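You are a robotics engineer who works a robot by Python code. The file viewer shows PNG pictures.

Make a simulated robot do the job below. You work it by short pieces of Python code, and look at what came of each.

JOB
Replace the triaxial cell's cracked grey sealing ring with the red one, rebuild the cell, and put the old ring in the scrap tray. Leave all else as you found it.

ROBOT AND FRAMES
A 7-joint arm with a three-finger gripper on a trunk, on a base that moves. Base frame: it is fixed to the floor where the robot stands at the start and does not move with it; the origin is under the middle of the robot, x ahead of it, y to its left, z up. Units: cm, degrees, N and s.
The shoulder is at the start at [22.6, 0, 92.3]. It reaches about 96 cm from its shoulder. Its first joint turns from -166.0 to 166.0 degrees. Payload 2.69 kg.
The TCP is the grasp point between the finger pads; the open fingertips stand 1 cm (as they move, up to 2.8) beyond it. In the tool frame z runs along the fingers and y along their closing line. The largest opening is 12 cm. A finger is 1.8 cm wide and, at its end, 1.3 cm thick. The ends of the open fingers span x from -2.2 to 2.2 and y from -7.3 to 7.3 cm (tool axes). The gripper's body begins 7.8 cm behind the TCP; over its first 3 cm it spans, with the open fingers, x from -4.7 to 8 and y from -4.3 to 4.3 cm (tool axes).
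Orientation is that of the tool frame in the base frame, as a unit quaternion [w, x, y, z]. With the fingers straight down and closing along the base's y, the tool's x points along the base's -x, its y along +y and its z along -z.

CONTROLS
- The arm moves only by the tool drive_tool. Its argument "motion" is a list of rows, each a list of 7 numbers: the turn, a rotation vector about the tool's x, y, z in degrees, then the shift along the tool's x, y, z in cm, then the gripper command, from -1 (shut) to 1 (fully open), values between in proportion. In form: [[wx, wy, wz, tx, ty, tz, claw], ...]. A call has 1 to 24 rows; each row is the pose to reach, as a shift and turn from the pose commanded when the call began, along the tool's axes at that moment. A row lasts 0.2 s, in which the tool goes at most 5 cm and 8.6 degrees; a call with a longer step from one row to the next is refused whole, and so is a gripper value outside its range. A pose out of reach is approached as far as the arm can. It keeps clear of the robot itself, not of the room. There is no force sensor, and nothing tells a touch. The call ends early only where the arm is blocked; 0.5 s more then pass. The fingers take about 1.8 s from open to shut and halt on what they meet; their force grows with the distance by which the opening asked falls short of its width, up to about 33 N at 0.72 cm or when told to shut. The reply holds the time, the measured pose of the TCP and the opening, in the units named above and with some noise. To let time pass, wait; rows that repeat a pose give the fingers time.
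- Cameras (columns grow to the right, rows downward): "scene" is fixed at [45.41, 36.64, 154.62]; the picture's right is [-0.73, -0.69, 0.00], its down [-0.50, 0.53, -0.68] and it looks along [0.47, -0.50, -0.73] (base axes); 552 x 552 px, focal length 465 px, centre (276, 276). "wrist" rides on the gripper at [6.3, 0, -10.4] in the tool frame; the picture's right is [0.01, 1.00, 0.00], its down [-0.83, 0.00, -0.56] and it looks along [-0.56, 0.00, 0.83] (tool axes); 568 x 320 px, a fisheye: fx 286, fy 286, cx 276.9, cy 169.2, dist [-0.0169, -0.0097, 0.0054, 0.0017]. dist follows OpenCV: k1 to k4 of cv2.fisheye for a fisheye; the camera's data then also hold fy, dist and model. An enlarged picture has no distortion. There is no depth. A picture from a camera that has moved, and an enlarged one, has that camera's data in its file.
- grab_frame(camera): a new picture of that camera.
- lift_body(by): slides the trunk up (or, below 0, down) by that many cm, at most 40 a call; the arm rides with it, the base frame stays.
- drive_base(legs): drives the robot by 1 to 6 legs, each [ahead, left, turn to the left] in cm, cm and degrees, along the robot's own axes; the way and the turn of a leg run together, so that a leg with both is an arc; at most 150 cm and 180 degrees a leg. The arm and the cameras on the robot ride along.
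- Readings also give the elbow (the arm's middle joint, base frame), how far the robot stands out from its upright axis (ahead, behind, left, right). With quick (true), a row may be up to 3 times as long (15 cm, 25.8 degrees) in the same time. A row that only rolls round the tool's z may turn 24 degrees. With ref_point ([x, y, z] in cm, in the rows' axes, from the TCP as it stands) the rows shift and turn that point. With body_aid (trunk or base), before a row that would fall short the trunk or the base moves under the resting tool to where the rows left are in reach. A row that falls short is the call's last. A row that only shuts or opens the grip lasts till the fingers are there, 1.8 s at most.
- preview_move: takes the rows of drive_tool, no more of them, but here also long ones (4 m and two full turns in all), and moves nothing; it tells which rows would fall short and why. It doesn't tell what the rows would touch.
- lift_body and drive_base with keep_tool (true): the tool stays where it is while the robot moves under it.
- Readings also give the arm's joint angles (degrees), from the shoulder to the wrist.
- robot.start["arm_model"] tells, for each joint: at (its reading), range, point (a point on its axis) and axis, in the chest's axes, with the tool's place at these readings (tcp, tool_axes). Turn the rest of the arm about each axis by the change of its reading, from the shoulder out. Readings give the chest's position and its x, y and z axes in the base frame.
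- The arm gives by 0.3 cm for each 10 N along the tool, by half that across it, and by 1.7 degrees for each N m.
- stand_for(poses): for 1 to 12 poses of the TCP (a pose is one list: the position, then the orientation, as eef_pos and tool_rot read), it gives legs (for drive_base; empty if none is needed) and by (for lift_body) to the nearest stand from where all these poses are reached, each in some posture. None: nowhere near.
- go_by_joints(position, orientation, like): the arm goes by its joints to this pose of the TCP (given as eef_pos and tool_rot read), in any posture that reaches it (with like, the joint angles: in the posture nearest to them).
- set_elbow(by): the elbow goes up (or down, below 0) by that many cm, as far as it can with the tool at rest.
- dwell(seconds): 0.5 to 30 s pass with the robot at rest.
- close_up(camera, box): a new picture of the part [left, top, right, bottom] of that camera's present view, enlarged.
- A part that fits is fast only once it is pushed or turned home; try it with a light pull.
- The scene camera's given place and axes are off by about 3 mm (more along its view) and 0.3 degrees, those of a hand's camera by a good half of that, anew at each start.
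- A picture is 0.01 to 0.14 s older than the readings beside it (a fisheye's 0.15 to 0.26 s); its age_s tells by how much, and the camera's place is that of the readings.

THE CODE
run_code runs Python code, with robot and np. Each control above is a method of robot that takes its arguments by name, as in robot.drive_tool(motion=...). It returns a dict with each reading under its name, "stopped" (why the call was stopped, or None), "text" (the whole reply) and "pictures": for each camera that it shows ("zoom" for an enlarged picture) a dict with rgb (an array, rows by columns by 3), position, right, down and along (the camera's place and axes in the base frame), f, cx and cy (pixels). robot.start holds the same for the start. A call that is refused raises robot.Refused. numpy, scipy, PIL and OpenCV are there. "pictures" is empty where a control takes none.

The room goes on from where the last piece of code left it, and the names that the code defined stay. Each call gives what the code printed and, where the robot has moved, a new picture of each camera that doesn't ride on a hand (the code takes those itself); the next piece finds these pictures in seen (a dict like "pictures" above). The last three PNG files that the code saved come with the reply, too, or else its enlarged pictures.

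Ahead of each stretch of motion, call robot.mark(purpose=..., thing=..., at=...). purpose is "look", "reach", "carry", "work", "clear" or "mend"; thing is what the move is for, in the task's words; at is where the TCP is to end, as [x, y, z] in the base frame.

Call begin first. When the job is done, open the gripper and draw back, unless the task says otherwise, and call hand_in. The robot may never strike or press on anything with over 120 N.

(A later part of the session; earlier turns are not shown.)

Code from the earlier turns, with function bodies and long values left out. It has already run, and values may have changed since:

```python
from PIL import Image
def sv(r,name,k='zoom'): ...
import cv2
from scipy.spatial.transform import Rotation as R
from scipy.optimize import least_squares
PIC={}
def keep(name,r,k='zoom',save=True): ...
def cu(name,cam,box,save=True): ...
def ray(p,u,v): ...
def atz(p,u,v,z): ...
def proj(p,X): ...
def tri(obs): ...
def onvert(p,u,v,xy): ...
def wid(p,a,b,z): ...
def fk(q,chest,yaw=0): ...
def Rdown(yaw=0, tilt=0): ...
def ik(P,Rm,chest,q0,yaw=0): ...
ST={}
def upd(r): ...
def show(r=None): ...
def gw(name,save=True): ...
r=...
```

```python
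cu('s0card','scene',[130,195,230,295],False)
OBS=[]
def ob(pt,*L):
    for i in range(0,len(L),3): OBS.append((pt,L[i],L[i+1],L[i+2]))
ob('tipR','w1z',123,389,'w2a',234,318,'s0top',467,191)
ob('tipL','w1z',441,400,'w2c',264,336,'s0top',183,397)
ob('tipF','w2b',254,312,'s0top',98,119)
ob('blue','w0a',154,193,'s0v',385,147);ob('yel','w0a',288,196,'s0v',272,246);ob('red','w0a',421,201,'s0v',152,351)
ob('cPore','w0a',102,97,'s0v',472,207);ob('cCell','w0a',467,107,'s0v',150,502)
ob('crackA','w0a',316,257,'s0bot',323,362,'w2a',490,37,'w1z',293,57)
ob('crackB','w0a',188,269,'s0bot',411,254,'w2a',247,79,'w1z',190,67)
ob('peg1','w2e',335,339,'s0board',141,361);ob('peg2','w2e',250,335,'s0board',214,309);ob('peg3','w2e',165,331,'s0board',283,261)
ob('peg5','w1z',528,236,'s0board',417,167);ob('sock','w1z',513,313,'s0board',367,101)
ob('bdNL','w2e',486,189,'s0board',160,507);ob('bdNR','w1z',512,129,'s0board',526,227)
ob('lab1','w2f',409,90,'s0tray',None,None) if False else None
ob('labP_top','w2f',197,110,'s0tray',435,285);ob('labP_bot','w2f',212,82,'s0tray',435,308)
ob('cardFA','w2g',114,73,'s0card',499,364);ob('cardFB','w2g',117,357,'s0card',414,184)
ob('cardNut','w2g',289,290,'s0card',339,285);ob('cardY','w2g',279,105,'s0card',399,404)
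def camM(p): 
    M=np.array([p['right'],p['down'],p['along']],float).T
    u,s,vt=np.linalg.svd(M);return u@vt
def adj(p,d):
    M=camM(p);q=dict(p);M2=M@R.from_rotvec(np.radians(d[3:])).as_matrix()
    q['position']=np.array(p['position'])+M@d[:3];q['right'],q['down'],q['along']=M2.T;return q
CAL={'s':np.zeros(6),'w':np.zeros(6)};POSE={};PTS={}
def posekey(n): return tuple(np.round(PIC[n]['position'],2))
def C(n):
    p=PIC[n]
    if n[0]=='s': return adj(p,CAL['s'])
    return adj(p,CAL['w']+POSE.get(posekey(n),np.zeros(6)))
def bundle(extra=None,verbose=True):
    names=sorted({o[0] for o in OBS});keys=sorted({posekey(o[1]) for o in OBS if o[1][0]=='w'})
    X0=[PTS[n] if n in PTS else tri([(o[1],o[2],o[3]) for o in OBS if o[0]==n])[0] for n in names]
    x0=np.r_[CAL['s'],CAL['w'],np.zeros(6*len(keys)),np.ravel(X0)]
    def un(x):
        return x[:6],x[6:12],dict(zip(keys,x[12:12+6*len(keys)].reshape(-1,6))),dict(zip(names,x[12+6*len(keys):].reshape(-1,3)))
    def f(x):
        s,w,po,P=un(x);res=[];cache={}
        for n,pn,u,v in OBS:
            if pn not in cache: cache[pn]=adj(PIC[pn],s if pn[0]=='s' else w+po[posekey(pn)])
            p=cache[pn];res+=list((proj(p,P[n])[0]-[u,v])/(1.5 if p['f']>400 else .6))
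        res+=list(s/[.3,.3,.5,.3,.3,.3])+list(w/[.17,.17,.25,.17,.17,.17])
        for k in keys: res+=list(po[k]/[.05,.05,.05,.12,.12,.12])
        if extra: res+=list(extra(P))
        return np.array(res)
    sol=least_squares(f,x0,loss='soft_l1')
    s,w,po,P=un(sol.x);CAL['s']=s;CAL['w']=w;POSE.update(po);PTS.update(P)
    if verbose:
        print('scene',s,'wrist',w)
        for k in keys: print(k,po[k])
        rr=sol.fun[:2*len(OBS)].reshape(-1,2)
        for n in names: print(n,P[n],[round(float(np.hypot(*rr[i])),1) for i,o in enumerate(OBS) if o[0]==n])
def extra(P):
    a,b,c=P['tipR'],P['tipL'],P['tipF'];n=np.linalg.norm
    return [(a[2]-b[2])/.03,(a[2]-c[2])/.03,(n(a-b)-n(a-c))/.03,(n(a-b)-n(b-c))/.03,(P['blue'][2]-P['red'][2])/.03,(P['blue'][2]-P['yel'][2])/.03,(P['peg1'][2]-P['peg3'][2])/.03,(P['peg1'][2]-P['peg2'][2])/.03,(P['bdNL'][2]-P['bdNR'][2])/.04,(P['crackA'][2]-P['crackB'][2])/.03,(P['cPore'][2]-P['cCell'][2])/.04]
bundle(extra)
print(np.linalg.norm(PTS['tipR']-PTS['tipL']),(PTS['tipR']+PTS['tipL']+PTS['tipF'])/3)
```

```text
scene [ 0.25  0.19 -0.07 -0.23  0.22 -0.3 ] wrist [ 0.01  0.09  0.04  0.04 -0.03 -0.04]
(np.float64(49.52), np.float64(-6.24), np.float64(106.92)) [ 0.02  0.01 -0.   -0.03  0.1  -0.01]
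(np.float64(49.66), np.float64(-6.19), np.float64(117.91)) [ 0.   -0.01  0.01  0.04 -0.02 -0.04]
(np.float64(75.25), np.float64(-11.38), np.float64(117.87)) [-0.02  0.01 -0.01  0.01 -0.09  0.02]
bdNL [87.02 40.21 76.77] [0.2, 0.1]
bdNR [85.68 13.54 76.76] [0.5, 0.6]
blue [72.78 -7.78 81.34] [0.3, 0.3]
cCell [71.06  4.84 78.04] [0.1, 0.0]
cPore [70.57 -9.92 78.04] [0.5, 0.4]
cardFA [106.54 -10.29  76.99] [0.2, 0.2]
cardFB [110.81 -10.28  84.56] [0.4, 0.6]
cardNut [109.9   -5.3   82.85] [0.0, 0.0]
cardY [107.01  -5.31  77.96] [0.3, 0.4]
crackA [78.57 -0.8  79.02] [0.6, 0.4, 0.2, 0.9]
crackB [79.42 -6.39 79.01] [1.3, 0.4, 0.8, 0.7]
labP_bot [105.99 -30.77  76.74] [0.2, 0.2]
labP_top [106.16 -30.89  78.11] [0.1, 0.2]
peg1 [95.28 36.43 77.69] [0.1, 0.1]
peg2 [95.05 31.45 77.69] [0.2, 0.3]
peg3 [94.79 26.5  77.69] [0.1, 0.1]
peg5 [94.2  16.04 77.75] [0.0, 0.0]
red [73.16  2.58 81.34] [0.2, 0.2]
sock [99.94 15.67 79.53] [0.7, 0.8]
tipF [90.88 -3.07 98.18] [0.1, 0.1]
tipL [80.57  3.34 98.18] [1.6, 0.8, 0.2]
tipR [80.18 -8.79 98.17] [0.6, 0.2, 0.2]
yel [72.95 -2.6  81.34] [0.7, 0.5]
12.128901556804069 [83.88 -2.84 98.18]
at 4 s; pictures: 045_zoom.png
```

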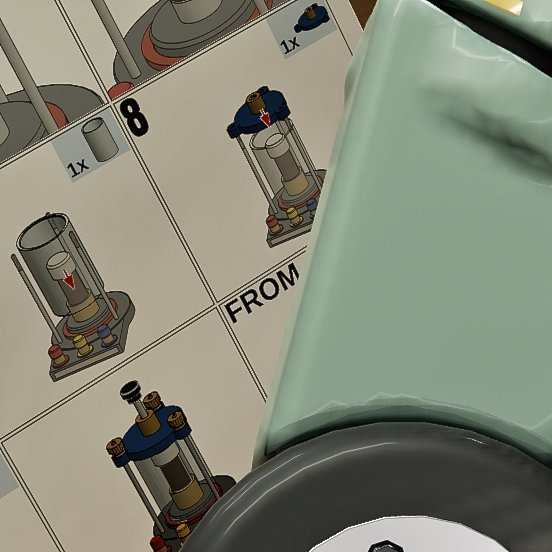

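```python
ax=((PTS['tipR']+PTS['tipL']+PTS['tipF'])/3)[:2]
def overlay(n,circles,out,scale=1,pts=()):
    p=C(n);im=PIC[n]['rgb'].copy()
    if scale!=1: im=cv2.resize(im,None,fx=scale,fy=scale,interpolation=cv2.INTER_CUBIC)
    for c in circles:
        x,y,z,rad=c[:4];t=np.linspace(0,2*np.pi,60,endpoint=False)
        uv=(proj(p,np.c_[x+rad*np.cos(t),y+rad*np.sin(t),np.full(60,z)])+.5)*scale-.5
        for u,v in uv:
            if abs(u)<5000 and abs(v)<5000: cv2.circle(im,(int(round(u)),int(round(v))),1,c[4] if len(c)>4 else (0,255,0),-1)
    for X in pts:
        u,v=(proj(p,X)[0]+.5)*scale-.5;cv2.drawMarker(im,(int(round(u)),int(round(v))),(255,0,255),cv2.MARKER_CROSS,12,1)
    Image.fromarray(im).save(out)
S=C('s0top')
for n,uv in [('knob top',(250,80)),('boss top',(250,223)),('boss bottom ctr',(250,287)),('lid top ctr',(251,296))]:
    print(n,onvert(S,*uv,ax))
print('nut top',onvert(S,184,405,PTS['tipL'][:2]))
L=PTS['tipL'];Rr=PTS['tipR']
print('knob d',wid(S,(188,80),(311,80),104.4),'boss d',wid(S,(191,223),(309,223),98.5),'nut d',wid(S,(132,405),(236,405),97.8))
print('ring',atz(C('s0ring'),268,282,76.5),wid(C('s0ring'),(106,265),(429,297),76.5),wid(C('s0ring'),(134,265),(399,293),76.5))
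circ=[(*ax,104.4,1.8),(*ax,103.4,1.8,(255,0,0)),(*ax,102.2,1.3),(*ax,98.5,1.8),(*ax,95.4,1.8),(*ax,95.4,6.1),(*ax,94.0,6.1,(255,0,0))]
for T in (L,Rr,PTS['tipF']): circ+=[(*T[:2],97.8,1.5),(*T[:2],96.7,1.5,(255,0,0)),(*T[:2],95.7,1.5,(255,255,255))]
overlay('s0top',circ,'a.png',2)
overlay('w1z',circ+[(*ax,79.02,5.7),(*ax,78.25,8.5)],'b.png',2)
overlay('s0bot',[(*ax,79.02,5.7),(*ax,78.25,8.5),(*ax,79.02,4.7,(255,0,0))],'c.png',2)
```

```text
knob top (array([ 83.84,  -2.88, 104.4 ]), np.float64(0.05348996470748544))
boss top (array([83.87, -2.85, 98.51]), np.float64(0.010008593296901762))
boss bottom ctr (array([83.88, -2.83, 95.64]), np.float64(0.01113641501499842))
lid top ctr (array([83.86, -2.85, 95.23]), np.float64(0.017394012783026033))
nut top (array([80.57,  3.33, 97.82]), np.float64(0.009910763879045745))
knob d 3.563630218336521 boss d 3.6182695687617334 nut d 3.0232485793589103
ring [ 76.84 -22.43  76.5 ] 11.420127883884954 9.376747693710406
at 4 s; pictures: a.png, b.png, c.png
```

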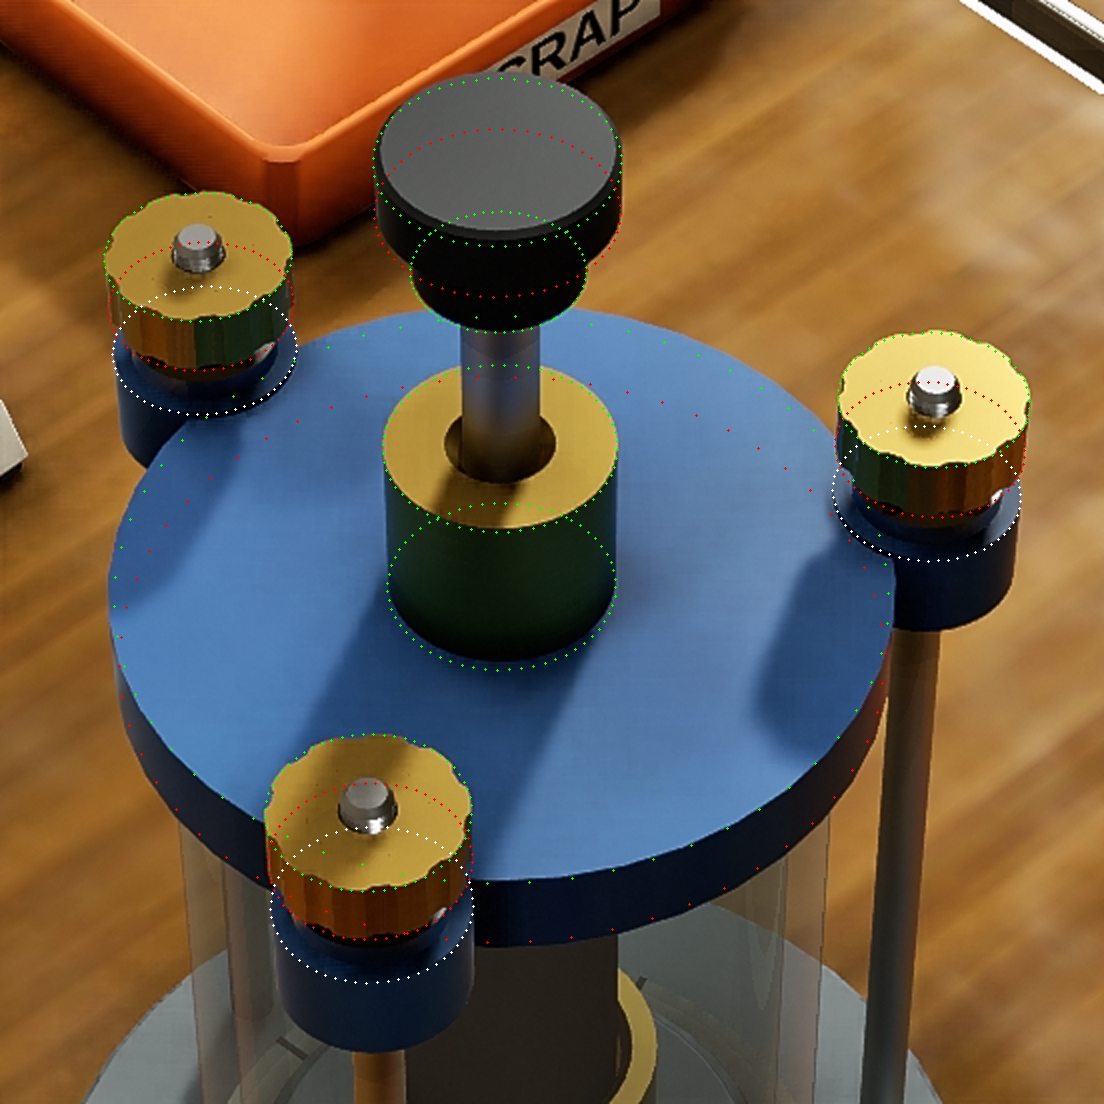

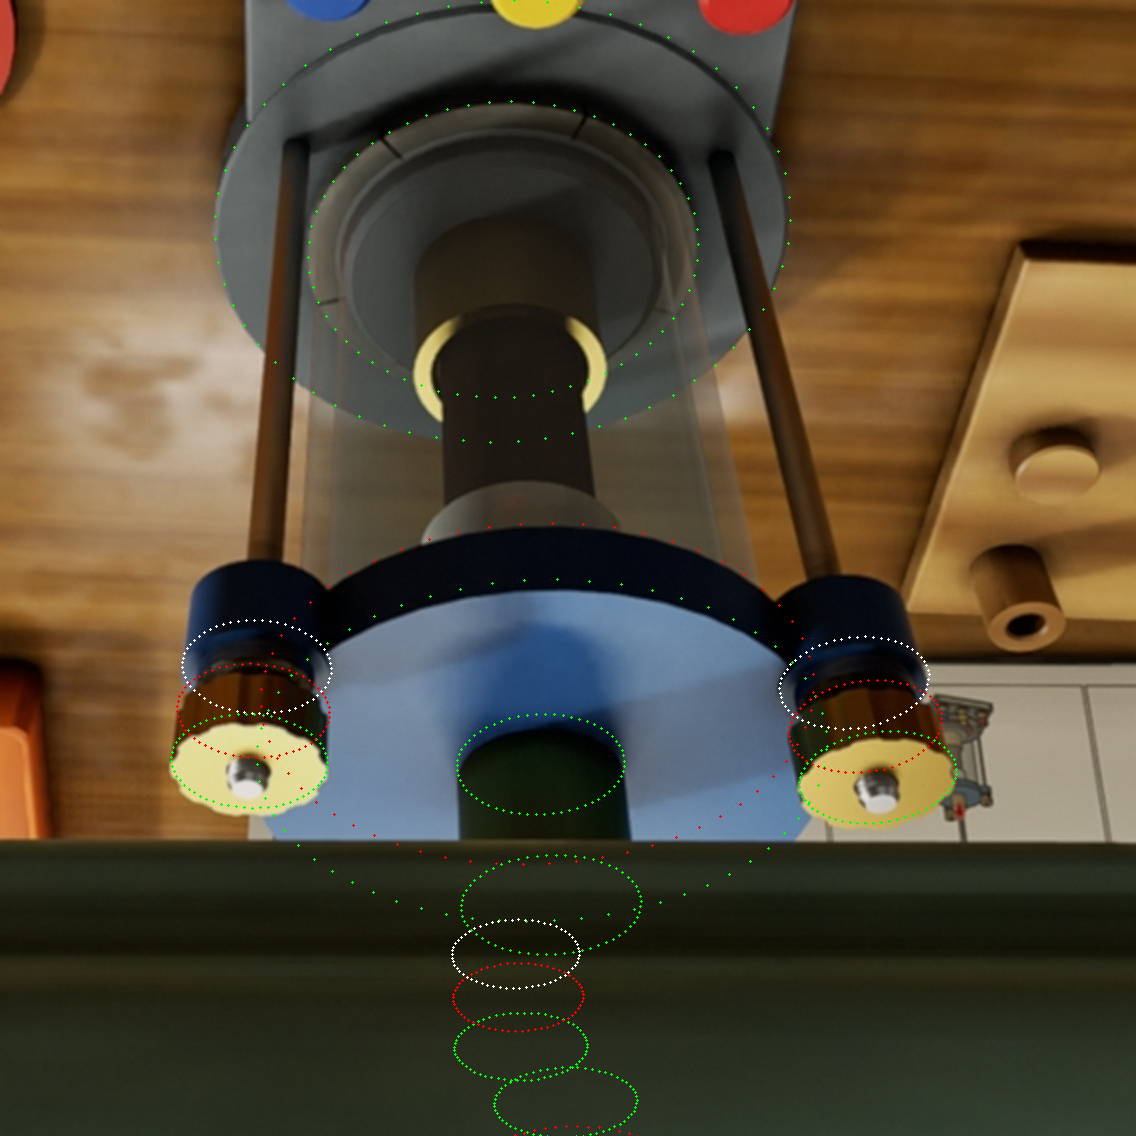

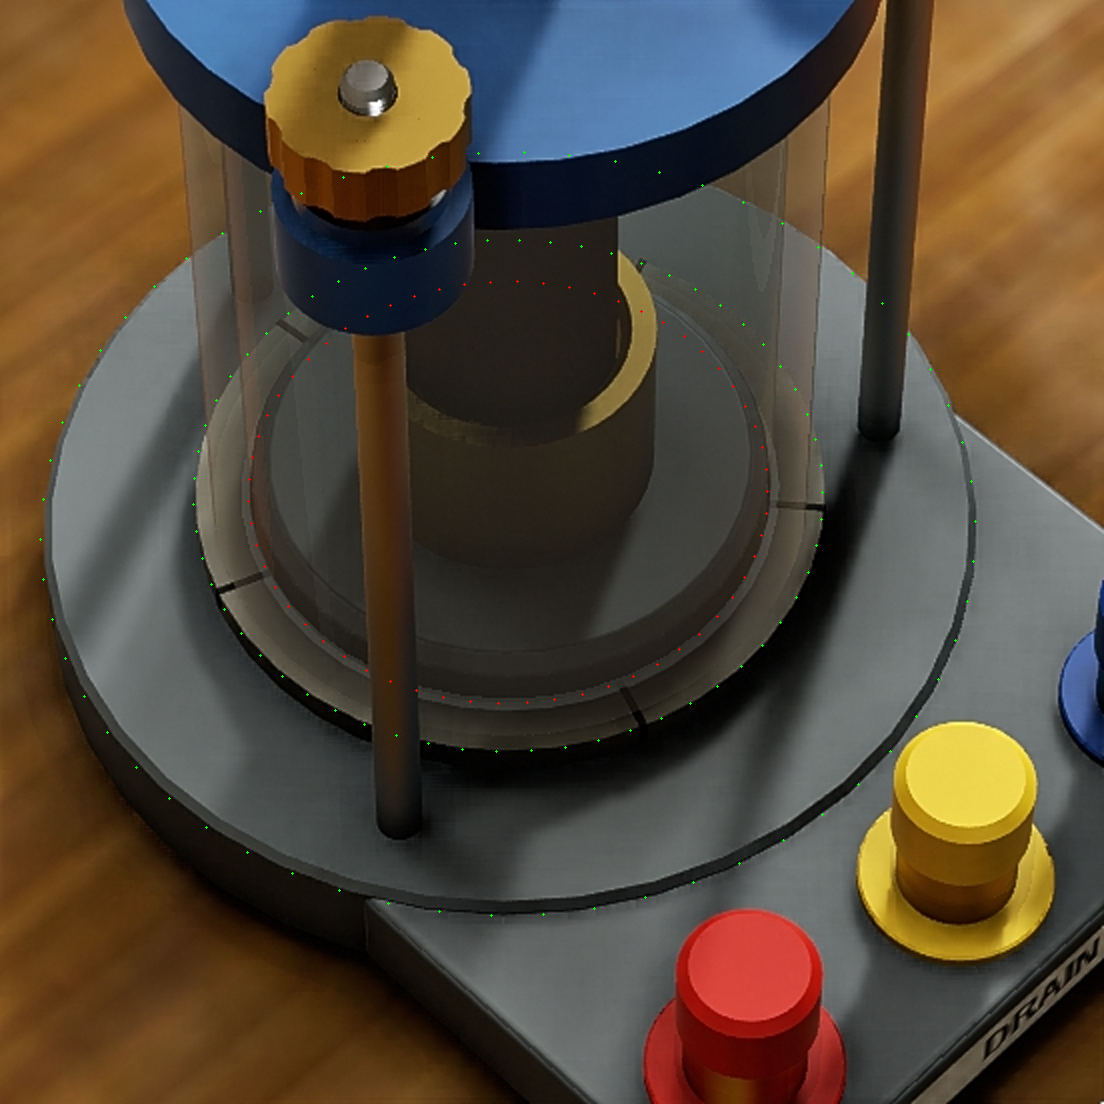

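```python
OBS[:]=[o for o in OBS if not(o[0] in('tipR','tipL') and o[1]=='w1z')]
ob('tipR','w1z',124,393.5);ob('tipL','w1z',440,400.3)
bundle(extra,False)
ax=((PTS['tipR']+PTS['tipL']+PTS['tipF'])/3)[:2];print(ax,PTS['tipR'],PTS['tipL'],PTS['tipF'],PTS['sock'],CAL)
from scipy.spatial.transform import Slerp
def q2R(q): return R.from_quat([q[1],q[2],q[3],q[0]]).as_matrix()
def R2q(M): x,y,z,w=R.from_matrix(M).as_quat(); return [w,x,y,z]
CMD={'p':np.array(ST['eef_pos'],float),'R':q2R(ST['tool_rot']),'g':1.0}
def G(gap): return float(np.clip(gap/6-1,-1,1))
def torows(poses):
    rows=[]
    for p,M,g in poses:
        w=np.degrees(R.from_matrix(CMD['R'].T@M).as_rotvec());t=CMD['R'].T@(np.array(p)-CMD['p'])
        rows.append([float(v) for v in (*w,*t,g)])
    return rows
def run(poses,preview=False,**kw):
    r=None
    for i in range(0,len(poses),24):
        ch=poses[i:i+24]
        if preview: return robot.preview_move(motion=torows(ch))
        r=upd(robot.drive_tool(motion=torows(ch),**kw))
        if r['stopped'] or np.linalg.norm(np.array(r['eef_pos'])-ch[-1][0])>1.5:
            print('STOP/short:',r['text']);CMD.update(p=np.array(r['eef_pos'],float),R=q2R(r['tool_rot']),g=ch[-1][2]);r['bad']=True;return r
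        CMD.update(p=np.array(ch[-1][0],float),R=ch[-1][1],g=ch[-1][2])
    M=q2R(r['tool_rot'])
    print('t',r['time_s'],'pos',r['eef_pos'],'err',np.array(r['eef_pos'])-CMD['p'],'rot err',np.degrees(R.from_matrix(M@CMD['R'].T).as_rotvec()),'gap',r['finger_gap'],'q',r['joint angles'],'elbow',r['elbow'])
    return r
def path(wps,v=4.0,w=7.5,blend=2.5,acc=1.3,vend=0.5,start=None):
    """wps: (pos,R or None,grip or None[,vmax]); rounded corners, eased ends; one pose per 0.2 s"""
    s0=start or (CMD['p'],CMD['R'],CMD['g'])
    P=[np.array(s0[0],float)];M=[s0[1]];g=[s0[2]];V=[]
    for wp in wps:
        P.append(np.array(wp[0],float));M.append(M[-1] if wp[1] is None else wp[1]);g.append(g[-1] if wp[2] is None else wp[2]);V.append(wp[3] if len(wp)>3 else v)
    n=len(P)-1;Ls=[np.linalg.norm(P[i+1]-P[i]) for i in range(n)]
    An=[np.degrees(R.from_matrix(M[i].T@M[i+1]).magnitude()) for i in range(n)]
    Le=[max(Ls[i],An[i]*v/w,1e-3) for i in range(n)];S=np.r_[0,np.cumsum(Le)]
    sl=Slerp(S,R.from_matrix(np.array(M)))
    def lin(s): return np.array([np.interp(s,S,np.array(P)[:,k]) for k in range(3)])
    def pos(s):
        for i in range(1,n):
            b=min(blend,Le[i-1]/2,Le[i]/2)
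            if abs(s-S[i])<b:
                u=(s-S[i]+b)/(2*b);return (1-u)**2*lin(S[i]-b)+2*u*(1-u)*P[i]+u*u*lin(S[i]+b)
        return lin(s)
    ss=np.linspace(0,S[-1],600);ds=ss[1];vm=np.array([V[min(np.searchsorted(S,s,side='right')-1,n-1)] for s in ss],float)
    vm[0]=min(vm[0],vend);vm[-1]=min(vm[-1],vend)
    for i in range(1,600): vm[i]=min(vm[i],np.sqrt(vm[i-1]**2+2*acc*ds))
    for i in range(598,-1,-1): vm[i]=min(vm[i],np.sqrt(vm[i+1]**2+2*acc*ds))
    T=np.r_[0,np.cumsum(ds*2/(vm[1:]+vm[:-1]))];N=max(1,int(np.ceil(T[-1])))
    out=[]
    for k in range(1,N+1):
        s=min(np.interp(T[-1]*k/N,T,ss),S[-1]);out.append((pos(s),sl(s).as_matrix(),float(np.interp(s,S,g))))
    return out
def grip(g): return run([(CMD['p'],CMD['R'],g)])
robot.mark(purpose='reach',thing='piston knob',at=[float(ax[0]),float(ax[1]),103.3])
r=run(path([([83,-7,108.6],Rdown(0),G(9)),([*ax,108.4],Rdown(0),G(6.5))]))
print(r['pictures'].keys())
gw('w3');cu('w3a','wrist',[200,60,360,220])
```

```text
[83.85 -2.84] [80.16 -8.76 98.21] [80.55  3.32 98.2 ] [90.83 -3.07 98.21] [99.95 15.69 79.48] {'s': array([ 0.34,  0.07, -0.06, -0.31,  0.17, -0.29]), 'w': array([ 0.04,  0.06,  0.07,  0.05, -0.03, -0.  ])}
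t 5.3 pos [83.94, -2.87, 108.47] err [ 0.09 -0.03  0.07] rot err [-0.23  0.23 -0.11] gap 6.48 q [-66.7, 110.8, 56.3, 112.1, 55.7, 110.2, 121.8] elbow [64.3, 23.85, 118.06]
dict_keys([])
at 5 s; pictures: scene, w3.png, w3a.png
```

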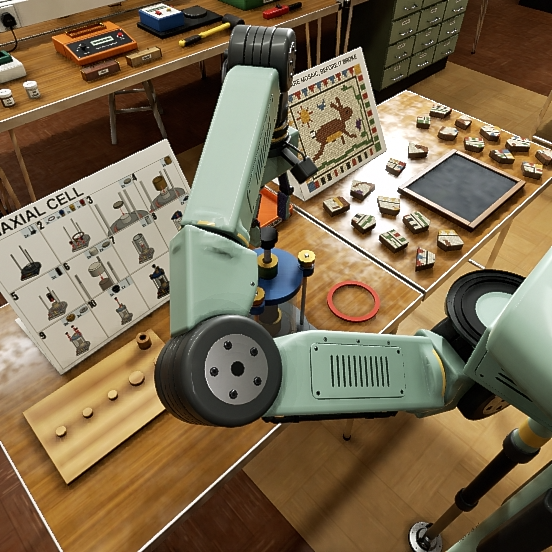

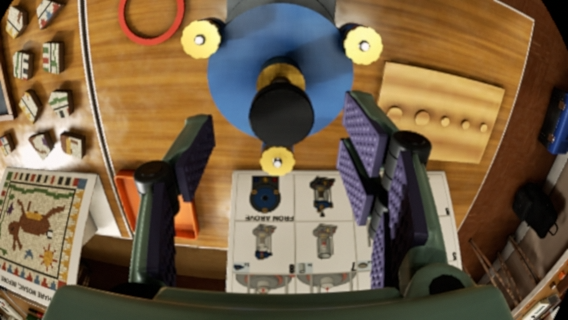

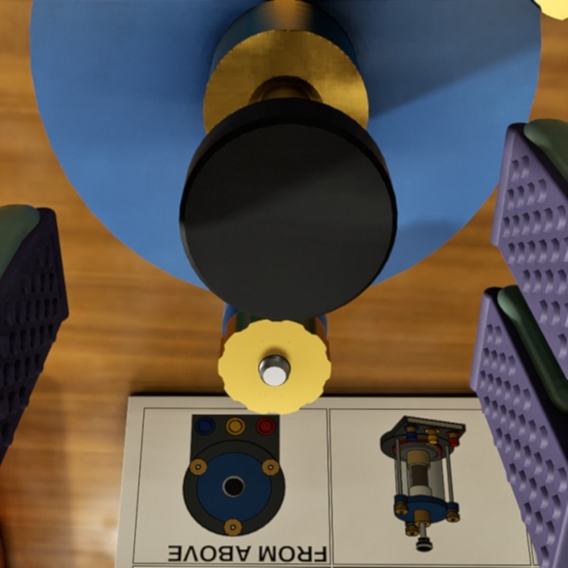

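```python
cu('w3b','wrist',[165,5,235,75]);cu('w3c','wrist',[330,10,400,80]);cu('w3d','wrist',[375,55,510,190])
```

```text
at 5 s; pictures: w3b.png, w3c.png, w3d.png
```

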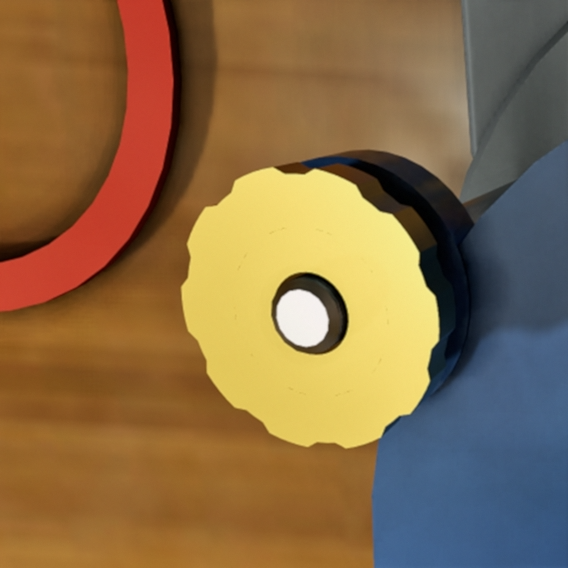

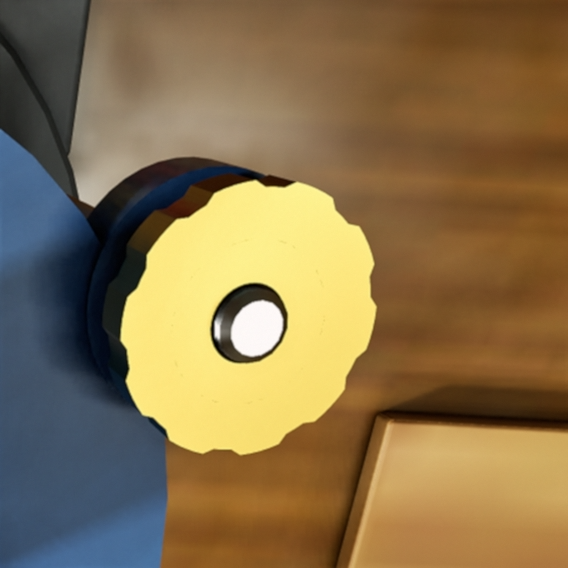

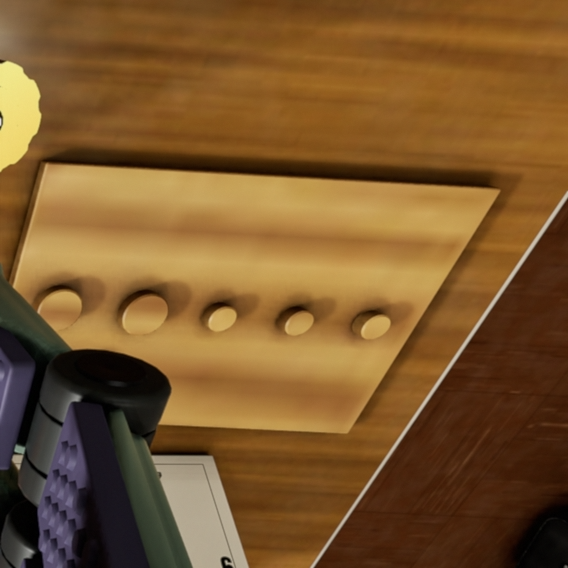

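```python
ob('tipR','w3b',302,318);ob('tipL','w3c',258,328);ob('tipF','w3a',275,376)
ob('peg1','w3d',376,327);ob('peg2','w3d',299,323);ob('peg3','w3d',222,319);ob('peg4','w3d',147,314,'s0board',349,214);ob('peg5','w3d',61,310)
ob('bdNL','w3d',500,189);ob('bdNR','w3d',47,164);ob('bdFL','w3d',347,433,'s0board',36,312)
ob('cardNut','w3a',233,527);ob('cardY','w3a',235,426);ob('cardFA','w3a',144,409)
ob('knob','w3a',289,222,'s0top',250,81)
bundle(extra)
ax=((PTS['tipR']+PTS['tipL']+PTS['tipF'])/3)[:2];print(ax)
# fingertip corners in the tool frame (pad faces at +-gap/2)
def tool_pt(n,u,v,y,pos,M):
    o,d=ray(C(n),u,v);o=M.T@(o-pos);d=M.T@d;return o+d*(y-o[1])/d[1]
M=q2R(ST['tool_rot']);pos=np.array(ST['eef_pos'])
for uv,y in [((54,209),-3.24),((68,317),-3.24),((508,126),3.24),((492,243),3.24),((485,290),3.24),((471,387),3.24)]:
    print(uv,tool_pt('w3a',*uv,y,pos,M))
```

```text
scene [ 0.14  0.08 -0.39 -0.29  0.17 -0.33] wrist [-0.    0.04  0.1   0.01 -0.03 -0.05]
(np.float64(49.52), np.float64(-6.24), np.float64(106.92)) [ 0.02  0.01  0.   -0.03  0.14 -0.01]
(np.float64(49.66), np.float64(-6.19), np.float64(117.91)) [ 0.01 -0.02  0.01  0.03  0.03 -0.  ]
(np.float64(75.25), np.float64(-11.38), np.float64(117.87)) [ 0.    0.18  0.02  0.02 -0.09  0.02]
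(np.float64(77.81), np.float64(-2.89), np.float64(118.87)) [-0.04 -0.04 -0.03 -0.02 -0.08 -0.03]
bdFL [104.24  39.74  76.42] [0.2, 0.1]
bdNL [87.27 40.54 76.49] [0.2, 0.2, 0.2]
bdNR [85.93 13.69 76.49] [0.3, 0.7, 0.2]
blue [72.93 -7.77 81.12] [0.3, 0.3]
cCell [71.2   4.93 77.8 ] [0.0, 0.0]
cPore [70.71 -9.92 77.8 ] [0.5, 0.4]
cardFA [106.93 -10.28  76.71] [0.1, 0.1, 0.0]
cardFB [111.23 -10.26  84.34] [0.4, 0.7]
cardNut [110.29  -5.25  82.61] [0.3, 0.1, 0.8]
cardY [107.39  -5.26  77.69] [0.1, 0.4, 0.4]
crackA [78.76 -0.74 78.79] [0.7, 0.4, 0.1, 0.8]
crackB [79.61 -6.36 78.78] [1.5, 0.3, 0.9, 1.0]
knob [ 84.03  -2.77 104.39] [0.4, 0.7]
labP_bot [106.44 -30.94  76.37] [0.1, 0.2]
labP_top [106.61 -31.06  77.76] [0.2, 0.2]
peg1 [95.58 36.75 77.43] [0.1, 0.1, 0.1]
peg2 [95.34 31.73 77.43] [0.2, 0.3, 0.1]
peg3 [95.08 26.73 77.43] [0.1, 0.2, 0.3]
peg4 [94.69 21.71 77.63] [0.3, 0.3]
peg5 [94.46 16.22 77.51] [0.2, 0.1, 0.2]
red [73.31  2.64 81.12] [0.2, 0.2]
sock [100.26  15.85  79.28] [0.7, 0.8]
tipF [91.11 -3.03 98.09] [0.3, 0.4, 0.5]
tipL [80.77  3.4  98.09] [1.0, 0.4, 0.7, 0.2]
tipR [80.37 -8.77 98.09] [0.3, 0.2, 1.0, 0.2]
yel [73.11 -2.56 81.12] [0.7, 0.5]
[84.08 -2.8 ]
(54, 209) [ 0.94 -3.24  2.08]
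(68, 317) [-0.79 -3.24  2.04]
(508, 126) [1.84 3.24 3.02]
(492, 243) [0.03 3.24 2.96]
(485, 290) [-0.79  3.24  2.97]
(471, 387) [-2.64  3.24  2.97]
at 5 s; pictures: none, as the robot has not moved
```

```python
WREC={}
_gw=gw
def gw(name,save=True):
    p=_gw(name,save);WREC[posekey(name)]=(CMD['p'].copy(),CMD['R'].copy(),np.array(ST['eef_pos']),q2R(ST['tool_rot']),ST['finger_gap'])
    return p
WREC[posekey('w3')]=(CMD['p'].copy(),CMD['R'].copy(),np.array(ST['eef_pos']),q2R(ST['tool_rot']),ST['finger_gap'])
KP=np.array([83.88,-2.70,103.3])
ps=path([(KP+[0,0,2.5],None,G(5.5)),(KP,None,G(5))],v=2.5)
run(ps+[(KP,CMD['R'],G(2.8))])
gw('w4',False);cu('w4a','wrist',[200,90,360,250])
robot.mark(purpose='work',thing='piston: pull out of the lid',at=[83.88,-2.7,113.5])
run(path([(KP+[0,0,2],None,None)],v=1.0))
gw('w5',False);cu('w5a','wrist',[200,20,360,180]);cu('s5','scene',[222,200,322,300])
```

```text
t 7.7 pos [84.08, -2.75, 103.31] err [ 0.2  -0.05  0.01] rot err [0.11 0.34 0.  ] gap 3.39 q [-67.9, 106.9, 60.7, 118.2, 60.0, 106.0, 120.6] elbow [64.25, 25.02, 115.29]
t 8.9 pos [83.87, -2.77, 105.44] err [-0.01 -0.07  0.14] rot err [-0.23  0.11  0.  ] gap 3.39 q [-67.7, 108.2, 58.6, 116.2, 58.2, 107.7, 120.9] elbow [63.96, 24.68, 116.63]
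at 9 s; pictures: scene, w4a.png, w5a.png, s5.png
```

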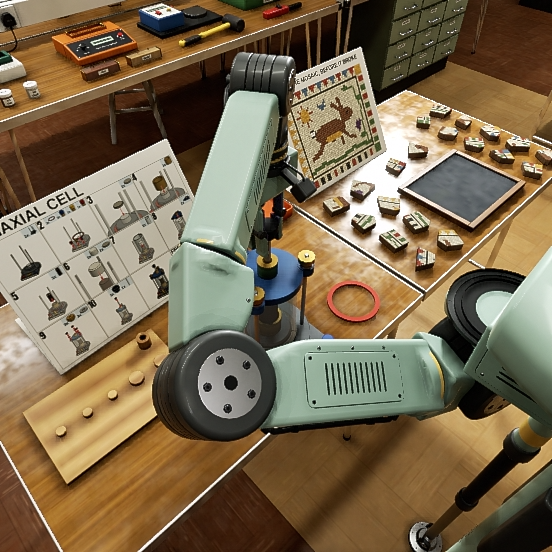

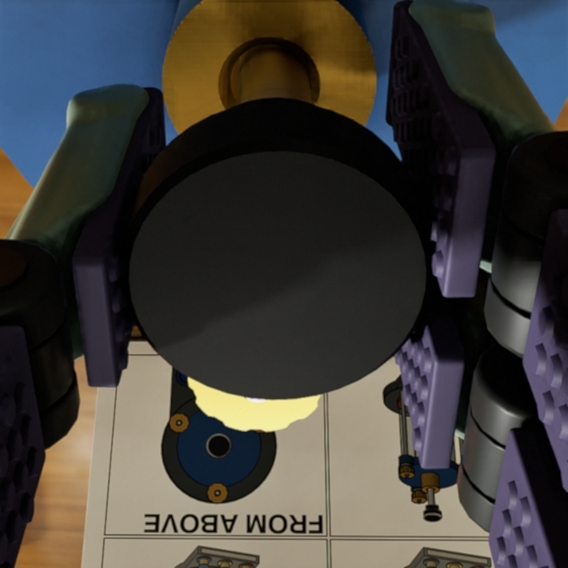

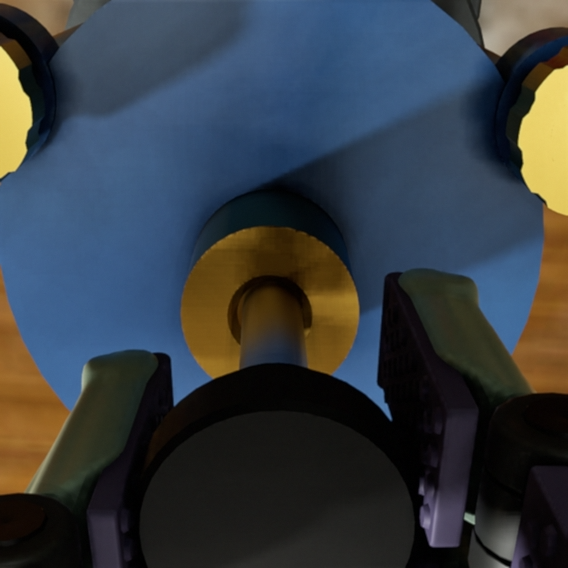

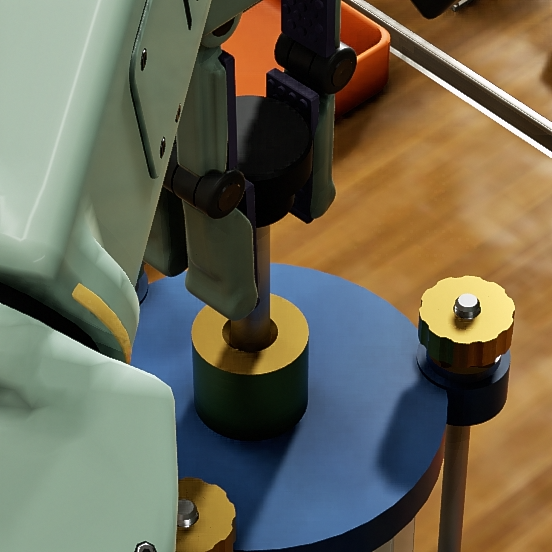

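```python
ps=path([(KP+[0,0,10.4],None,None)],v=2.5)
print(run(ps,preview=True)['text'])
run(ps)
gw('w6');cu('w6a','wrist',[220,20,340,140]);cu('s6','scene',[215,170,325,280])
```

```text
every row is in reach
t 10.2 pos [83.94, -2.59, 113.77] err [0.06 0.11 0.07] rot err [-0.11  0.23  0.  ] gap 3.39 q [-65.5, 115.0, 52.9, 104.9, 52.5, 114.8, 123.3] elbow [64.05, 22.39, 120.42]
at 10 s; pictures: scene, w6.png, w6a.png, s6.png
```

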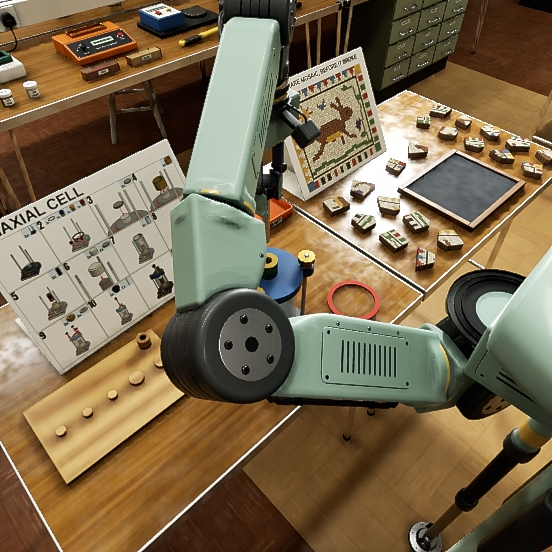

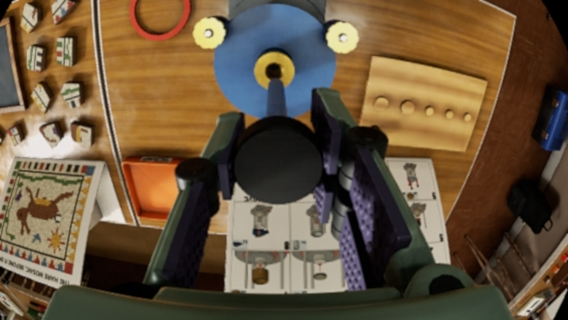

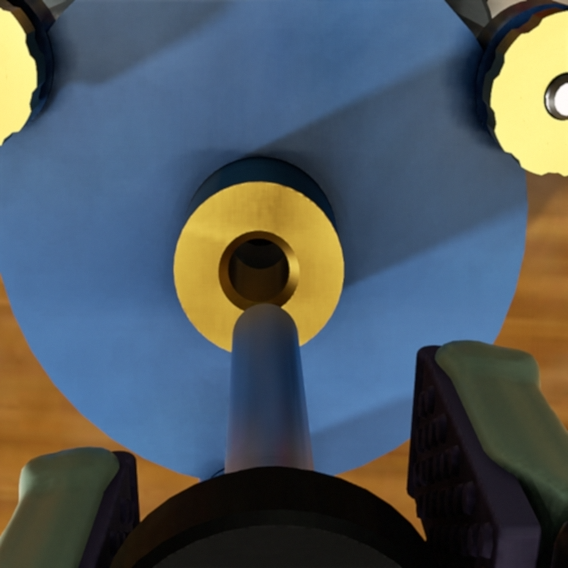

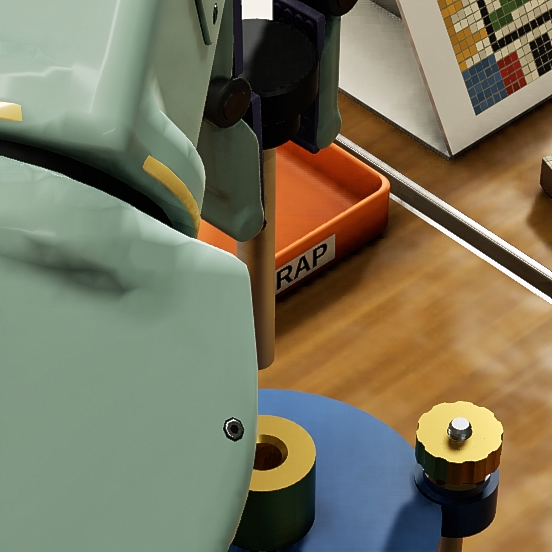

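```python
X,e=tri([(C('s6'),257,357),(C('w6a'),265,335)]);print(X,e,X-CMD['p'])
print(onvert(C('s6'),257,357,X[:2]))
def camrel(n):
    p,M=WREC[posekey(n)][:2];q=PIC[n]
    return M.T@(np.array(q['position'])-p),np.degrees(R.from_matrix(M.T@camM(q)).as_rotvec())
for n in ['w3','w4','w5','w6']: print(n,*camrel(n))
tipoff=X[2]-CMD['p'][2]
SK=np.array([100.15,15.85,79.3])
robot.mark(purpose='carry',thing='piston to the socket on the board',at=[100.15,15.85,float(76.6-tipoff)])
ps=path([([91,5,113],Rdown(0),None),([100.15,15.85,104],Rdown(0),None),([100.15,15.85,81.0-tipoff],None,None)],blend=5)
print(len(ps),run(ps,preview=True)['text'])
run(ps)
gw('w7');cu('w7a','wrist',[235,40,315,120]);cu('s7','scene',[100,280,190,370])
```

```text
[ 84.2   -2.75 102.85] [0.030054326412733368, 0.030054326412727393] [  0.32  -0.05 -10.85]
(array([ 84.22,  -2.73, 102.86]), np.float64(0.02827732456912366))
w3 [  6.04  -0.05 -10.47] [-26.03 -26.47  87.09]
w4 [  5.95  -0.25 -10.52] [-26.18 -26.23  86.86]
w5 [  6.26  -0.17 -10.52] [-26.3  -26.46  86.91]
w6 [  6.19   0.01 -10.51] [-26.28 -26.21  86.88]
13 every row is in reach
t 13.6 pos [100.09, 16.03, 91.86] err [-0.06  0.18  0.01] rot err [-0.11  0.46  0.  ] gap 3.39 q [-66.2, 99.0, 81.7, 86.2, 81.3, 98.9, 158.4] elbow [66.04, 25.76, 109.51]
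at 14 s; pictures: scene, w7.png, w7a.png, s7.png
```

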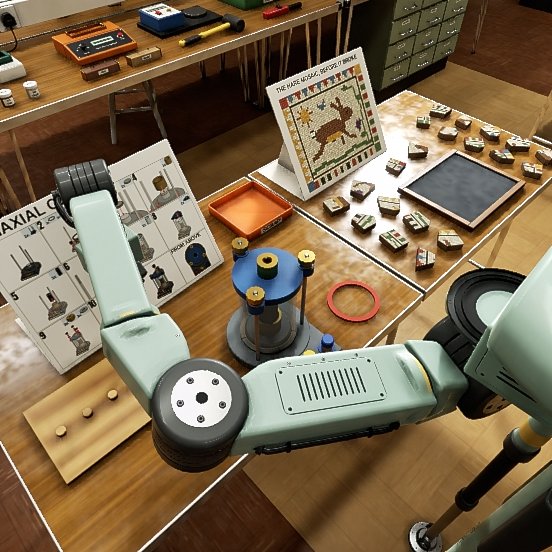

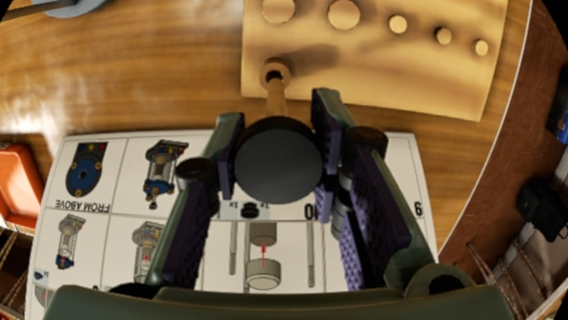

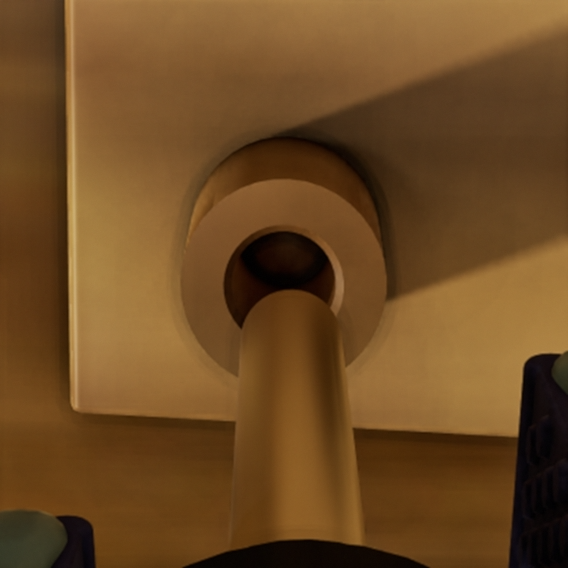

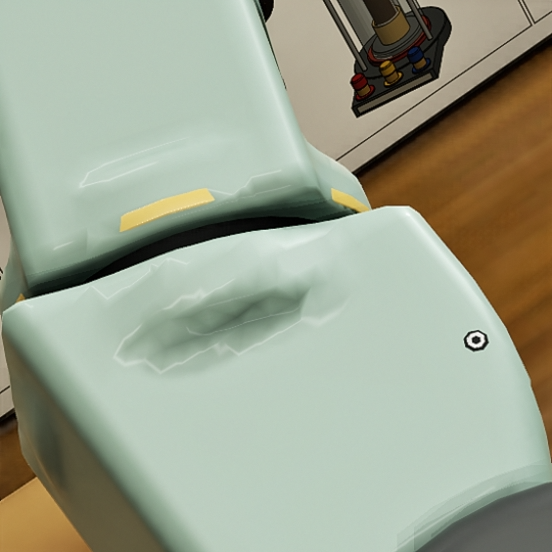

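```python
W=C('w7a')
s=atz(W,283.5,283.5,79.3);t=atz(W,290,337,81.0)
print(s,t,s-t,'hole d',wid(W,(223,284),(343,284),79.3),'outer',wid(W,(181,283),(386,283),79.3),'rod',wid(W,(241,337),(339,337),81))
print(camrel('w7'))
cu('w7b','wrist',[240,0,370,130],True)
```

```text
[100.06  15.78  79.3 ] [100.22  15.87  81.  ] [-0.16 -0.09 -1.7 ] hole d 1.5075275583416972 outer 2.5745747764308127 rod 1.1581104846742731
(array([  6.35,   0.1 , -10.34]), array([-26.3 , -26.19,  86.83]))
at 14 s; pictures: w7b.png
```

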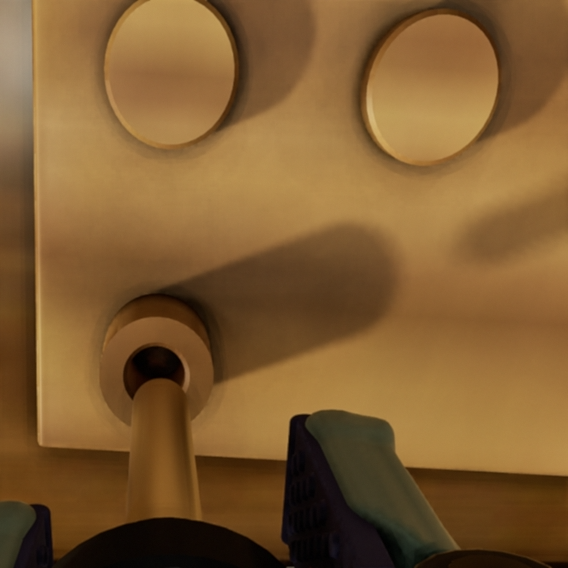

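```python
print('bottom',onvert(W,285,286,[100.06+.74,15.78]))
P0=CMD['p']+[-0.16,-0.09,0]
run(path([(P0+[0,0,-0.9],None,None),(P0+[0,0,-2.8],None,None)],v=1.0,blend=.4))
gw('w8',False);cu('w8a','wrist',[235,50,315,130]);cu('w8b','wrist',[200,90,360,250])
```

```text
bottom (array([100.8 ,  15.78,  76.68]), np.float64(0.002619753927917636))
t 14.8 pos [100.12, 15.81, 88.89] err [ 0.13  0.05 -0.16] rot err [-0.11  0.46  0.  ] gap 3.39 q [-66.8, 97.0, 83.6, 88.1, 83.1, 96.8, 157.7] elbow [65.66, 26.49, 108.03]
at 15 s; pictures: scene, w8a.png, w8b.png
```

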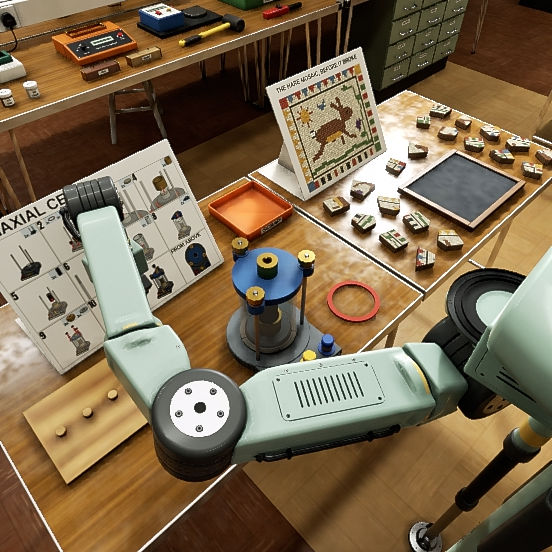

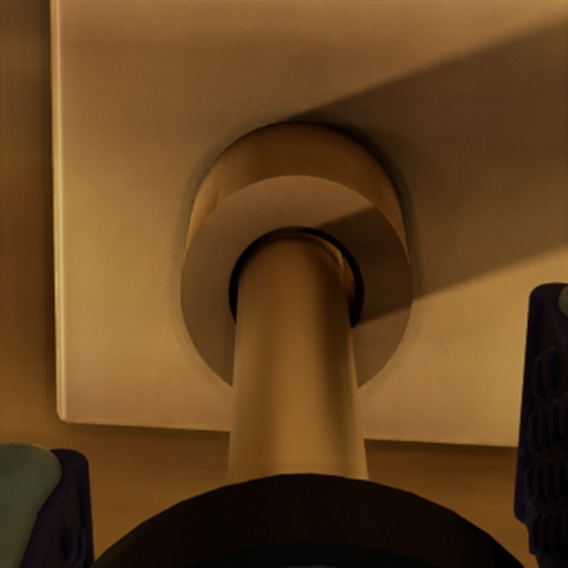

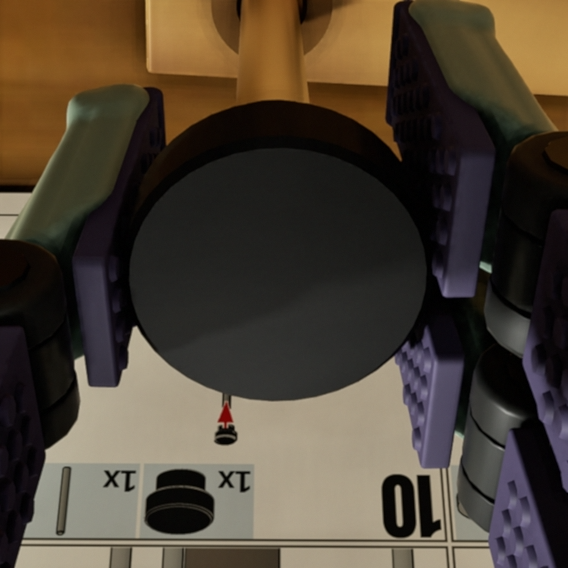

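```python
E=R.from_rotvec(np.radians([-0.11,0.3,-0.02])).as_matrix();dp=np.array([0.085,0.03,0.0])
for k,v in list(WREC.items()): WREC[k]=(v[0]+dp,E@v[1],*v[2:])
CMD['p']=CMD['p']+dp;CMD['R']=E@CMD['R']
MR=R.from_matrix([WREC[posekey(n)][1].T@camM(PIC[n]) for n in['w3','w4','w5','w6','w7','w8']]).mean().as_matrix();MP=np.array([6.3,0,-10.4]);print(MR.T.round(4).tolist())
def base(n):
    p=PIC[n]
    if n[0]=='w' and posekey(n) in WREC:
        P,M=WREC[posekey(n)][:2];q=dict(p);q['position']=P+M@MP;q['right'],q['down'],q['along']=(M@MR).T;return q
    return p
def C(n):
    if n[0]=='s': return adj(PIC[n],CAL['s'])
    return adj(base(n),CAL['w']+POSE.get(posekey(n),np.zeros(6)))
def toolcam(n,w=None):
    q=dict(PIC[n]);q['position']=MP;q['right'],q['down'],q['along']=MR.T;return adj(q,CAL['w'] if w is None else w)
TOBS=[('w4a',278,275,np.array([0,0.045,-1.1]))]
def bundle(extra=None,verbose=True):
    names=sorted({o[0] for o in OBS});keys=sorted({posekey(o[1]) for o in OBS if o[1][0]=='w'})
    X0=[PTS[n] if n in PTS else tri([(C(o[1]),o[2],o[3]) for o in OBS if o[0]==n])[0] for n in names]
    x0=np.r_[CAL['s'],CAL['w'],np.zeros(6*len(keys)),np.ravel(X0)];B={o[1]:base(o[1]) for o in OBS}
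    def un(x):
        return x[:6],x[6:12],dict(zip(keys,x[12:12+6*len(keys)].reshape(-1,6))),dict(zip(names,x[12+6*len(keys):].reshape(-1,3)))
    def f(x):
        s,w,po,P=un(x);res=[];cache={}
        for n,pn,u,v in OBS:
            if pn not in cache: cache[pn]=adj(B[pn],s if pn[0]=='s' else w+po[posekey(pn)])
            p=cache[pn];res+=list((proj(p,P[n])[0]-[u,v])/(1.5 if p['f']>400 else .6))
        for pn,u,v,X in TOBS: res+=list((proj(toolcam(pn,w),X)[0]-[u,v])/[3,10])
        res+=list(s/[.3,.3,.5,.3,.3,.3])+list(w/[.17,.17,.25,.17,.17,.17])
        for k in keys: res+=list(po[k]/([.05,.05,.05,.07,.07,.07] if k in WREC else [.11,.11,.11,.13,.13,.13]))
        if extra: res+=list(extra(P))
        return np.array(res)
    sol=least_squares(f,x0,loss='soft_l1')
    s,w,po,P=un(sol.x);CAL['s']=s;CAL['w']=w;POSE.update(po);PTS.update(P)
    print('scene',s,'wrist',w,'cost',sol.cost)
    if verbose:
        for k in keys: print(np.array(k),po[k])
        rr=sol.fun[:2*len(OBS)].reshape(-1,2)
        for n in names: print(n,P[n],[round(float(np.hypot(*rr[i])),1) for i,o in enumerate(OBS) if o[0]==n])
ob('sock','w7a',283.5,283.5,'w8a',297,293);ob('peg5','w7b',172,71);ob('peg4','w7b',435,87)
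ob('tipL','w6a',567,100);ob('boss','w6a',259,270,'w5a',270,315,'s0top',250,223)
ob('bdFR','w7b',41,445,'s0board',388,80)
POSE.clear();bundle(extra)
T=toolcam('w4a');print('knob in tool',atz(T,278,275,-1.1),wid(T,(130,272),(427,272),-1.1))
def tool_y(n,u,v,y):
    o,d=ray(toolcam(n),u,v);return o+d*(y-o[1])/d[1]
for uv,y in [((54,209),-3.24),((68,317),-3.24),((508,126),3.24),((492,243),3.24),((485,290),3.24),((471,387),3.24)]: print(uv,tool_y('w3a',*uv,y))
for uv,y in [((170,354),-1.7),((385,275),1.7),((379,385),1.7)]: print(uv,tool_y('w5a',*uv,y))
```

```text
[[0.0046, 1.0, 0.0003], [-0.8306, 0.004, -0.5568], [-0.5568, 0.0023, 0.8307]]
scene [ 0.13  0.03 -0.22 -0.26  0.21 -0.25] wrist [-0.03  0.09  0.08 -0.01 -0.12  0.05] cost 21.094422215891505
[ 49.52  -6.24 106.92] [ 0.09  0.05  0.01 -0.02  0.1  -0.01]
[ 49.66  -6.19 117.91] [ 0.04 -0.06  0.05 -0.01  0.03 -0.  ]
[ 75.25 -11.38 117.87] [-0.01  0.16  0.03  0.03 -0.06 -0.01]
[ 77.62  -2.87 115.82] [-0.05  0.01  0.   -0.01 -0.02 -0.01]
[ 77.69  -2.69 124.21] [ 0.08 -0.07 -0.02  0.05  0.05  0.  ]
[ 77.81  -2.89 118.87] [-0.19  0.03  0.01 -0.06 -0.31  0.01]
[ 93.8   15.95 102.19] [ 0.05 -0.01 -0.01  0.01  0.03  0.01]
[93.81 15.68 99.42] [-0.01  0.    0.   -0.   -0.01 -0.  ]
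bdFL [104.27  39.54  76.55] [0.1, 0.1]
bdFR [102.87  12.63  76.56] [0.0, 0.1]
bdNL [87.34 40.36 76.6 ] [0.2, 0.2, 0.1]
bdNR [85.98 13.57 76.6 ] [0.3, 0.7, 0.2]
blue [72.96 -7.81 81.24] [0.3, 0.3]
boss [84.03 -2.83 98.56] [0.6, 0.5, 0.3]
cCell [71.25  4.86 77.93] [0.0, 0.0]
cPore [70.74 -9.95 77.93] [0.4, 0.4]
cardFA [106.9  -10.37  76.83] [0.3, 0.1, 0.3]
cardFB [111.17 -10.36  84.45] [0.4, 0.6]
cardNut [110.25  -5.36  82.72] [0.3, 0.1, 0.7]
cardY [107.36  -5.36  77.82] [0.2, 0.4, 0.2]
crackA [78.79 -0.82 78.9 ] [0.7, 0.4, 0.1, 0.8]
crackB [79.64 -6.43 78.89] [1.4, 0.3, 0.9, 1.2]
knob [ 84.03  -2.85 104.45] [0.3, 0.7]
labP_bot [106.38 -30.99  76.5 ] [0.2, 0.2]
labP_top [106.55 -31.11  77.88] [0.1, 0.2]
peg1 [95.63 36.56 77.54] [0.1, 0.1, 0.1]
peg2 [95.38 31.55 77.55] [0.2, 0.3, 0.1]
peg3 [95.12 26.57 77.54] [0.1, 0.2, 0.3]
peg4 [94.77 21.56 77.71] [0.5, 0.2, 0.1]
peg5 [94.5  16.05 77.64] [0.1, 0.4, 0.6, 0.3]
red [73.36  2.58 81.24] [0.3, 0.2]
sock [100.28  15.71  79.39] [0.5, 0.8, 0.1, 0.1]
tipF [91.1  -3.11 98.16] [0.3, 0.3, 0.5]
tipL [80.79  3.32 98.16] [0.8, 0.4, 0.5, 0.2, 0.6]
tipR [80.38 -8.83 98.16] [0.2, 0.2, 0.8, 0.1]
yel [73.15 -2.61 81.24] [0.7, 0.5]
knob in tool [ 0.03  0.05 -1.1 ] 3.4510457650256243
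(54, 209) [ 0.75 -3.24  2.51]
(68, 317) [-1.04 -3.24  2.47]
(508, 126) [2.03 3.24 2.44]
(492, 243) [0.29 3.24 2.38]
(485, 290) [-0.5   3.24  2.39]
(471, 387) [-2.28  3.24  2.38]
(170, 354) [ 0.51 -1.7   3.28]
(385, 275) [1.89 1.7  3.08]
(379, 385) [0.19 1.7  2.81]
at 15 s; pictures: none, as the robot has not moved
```

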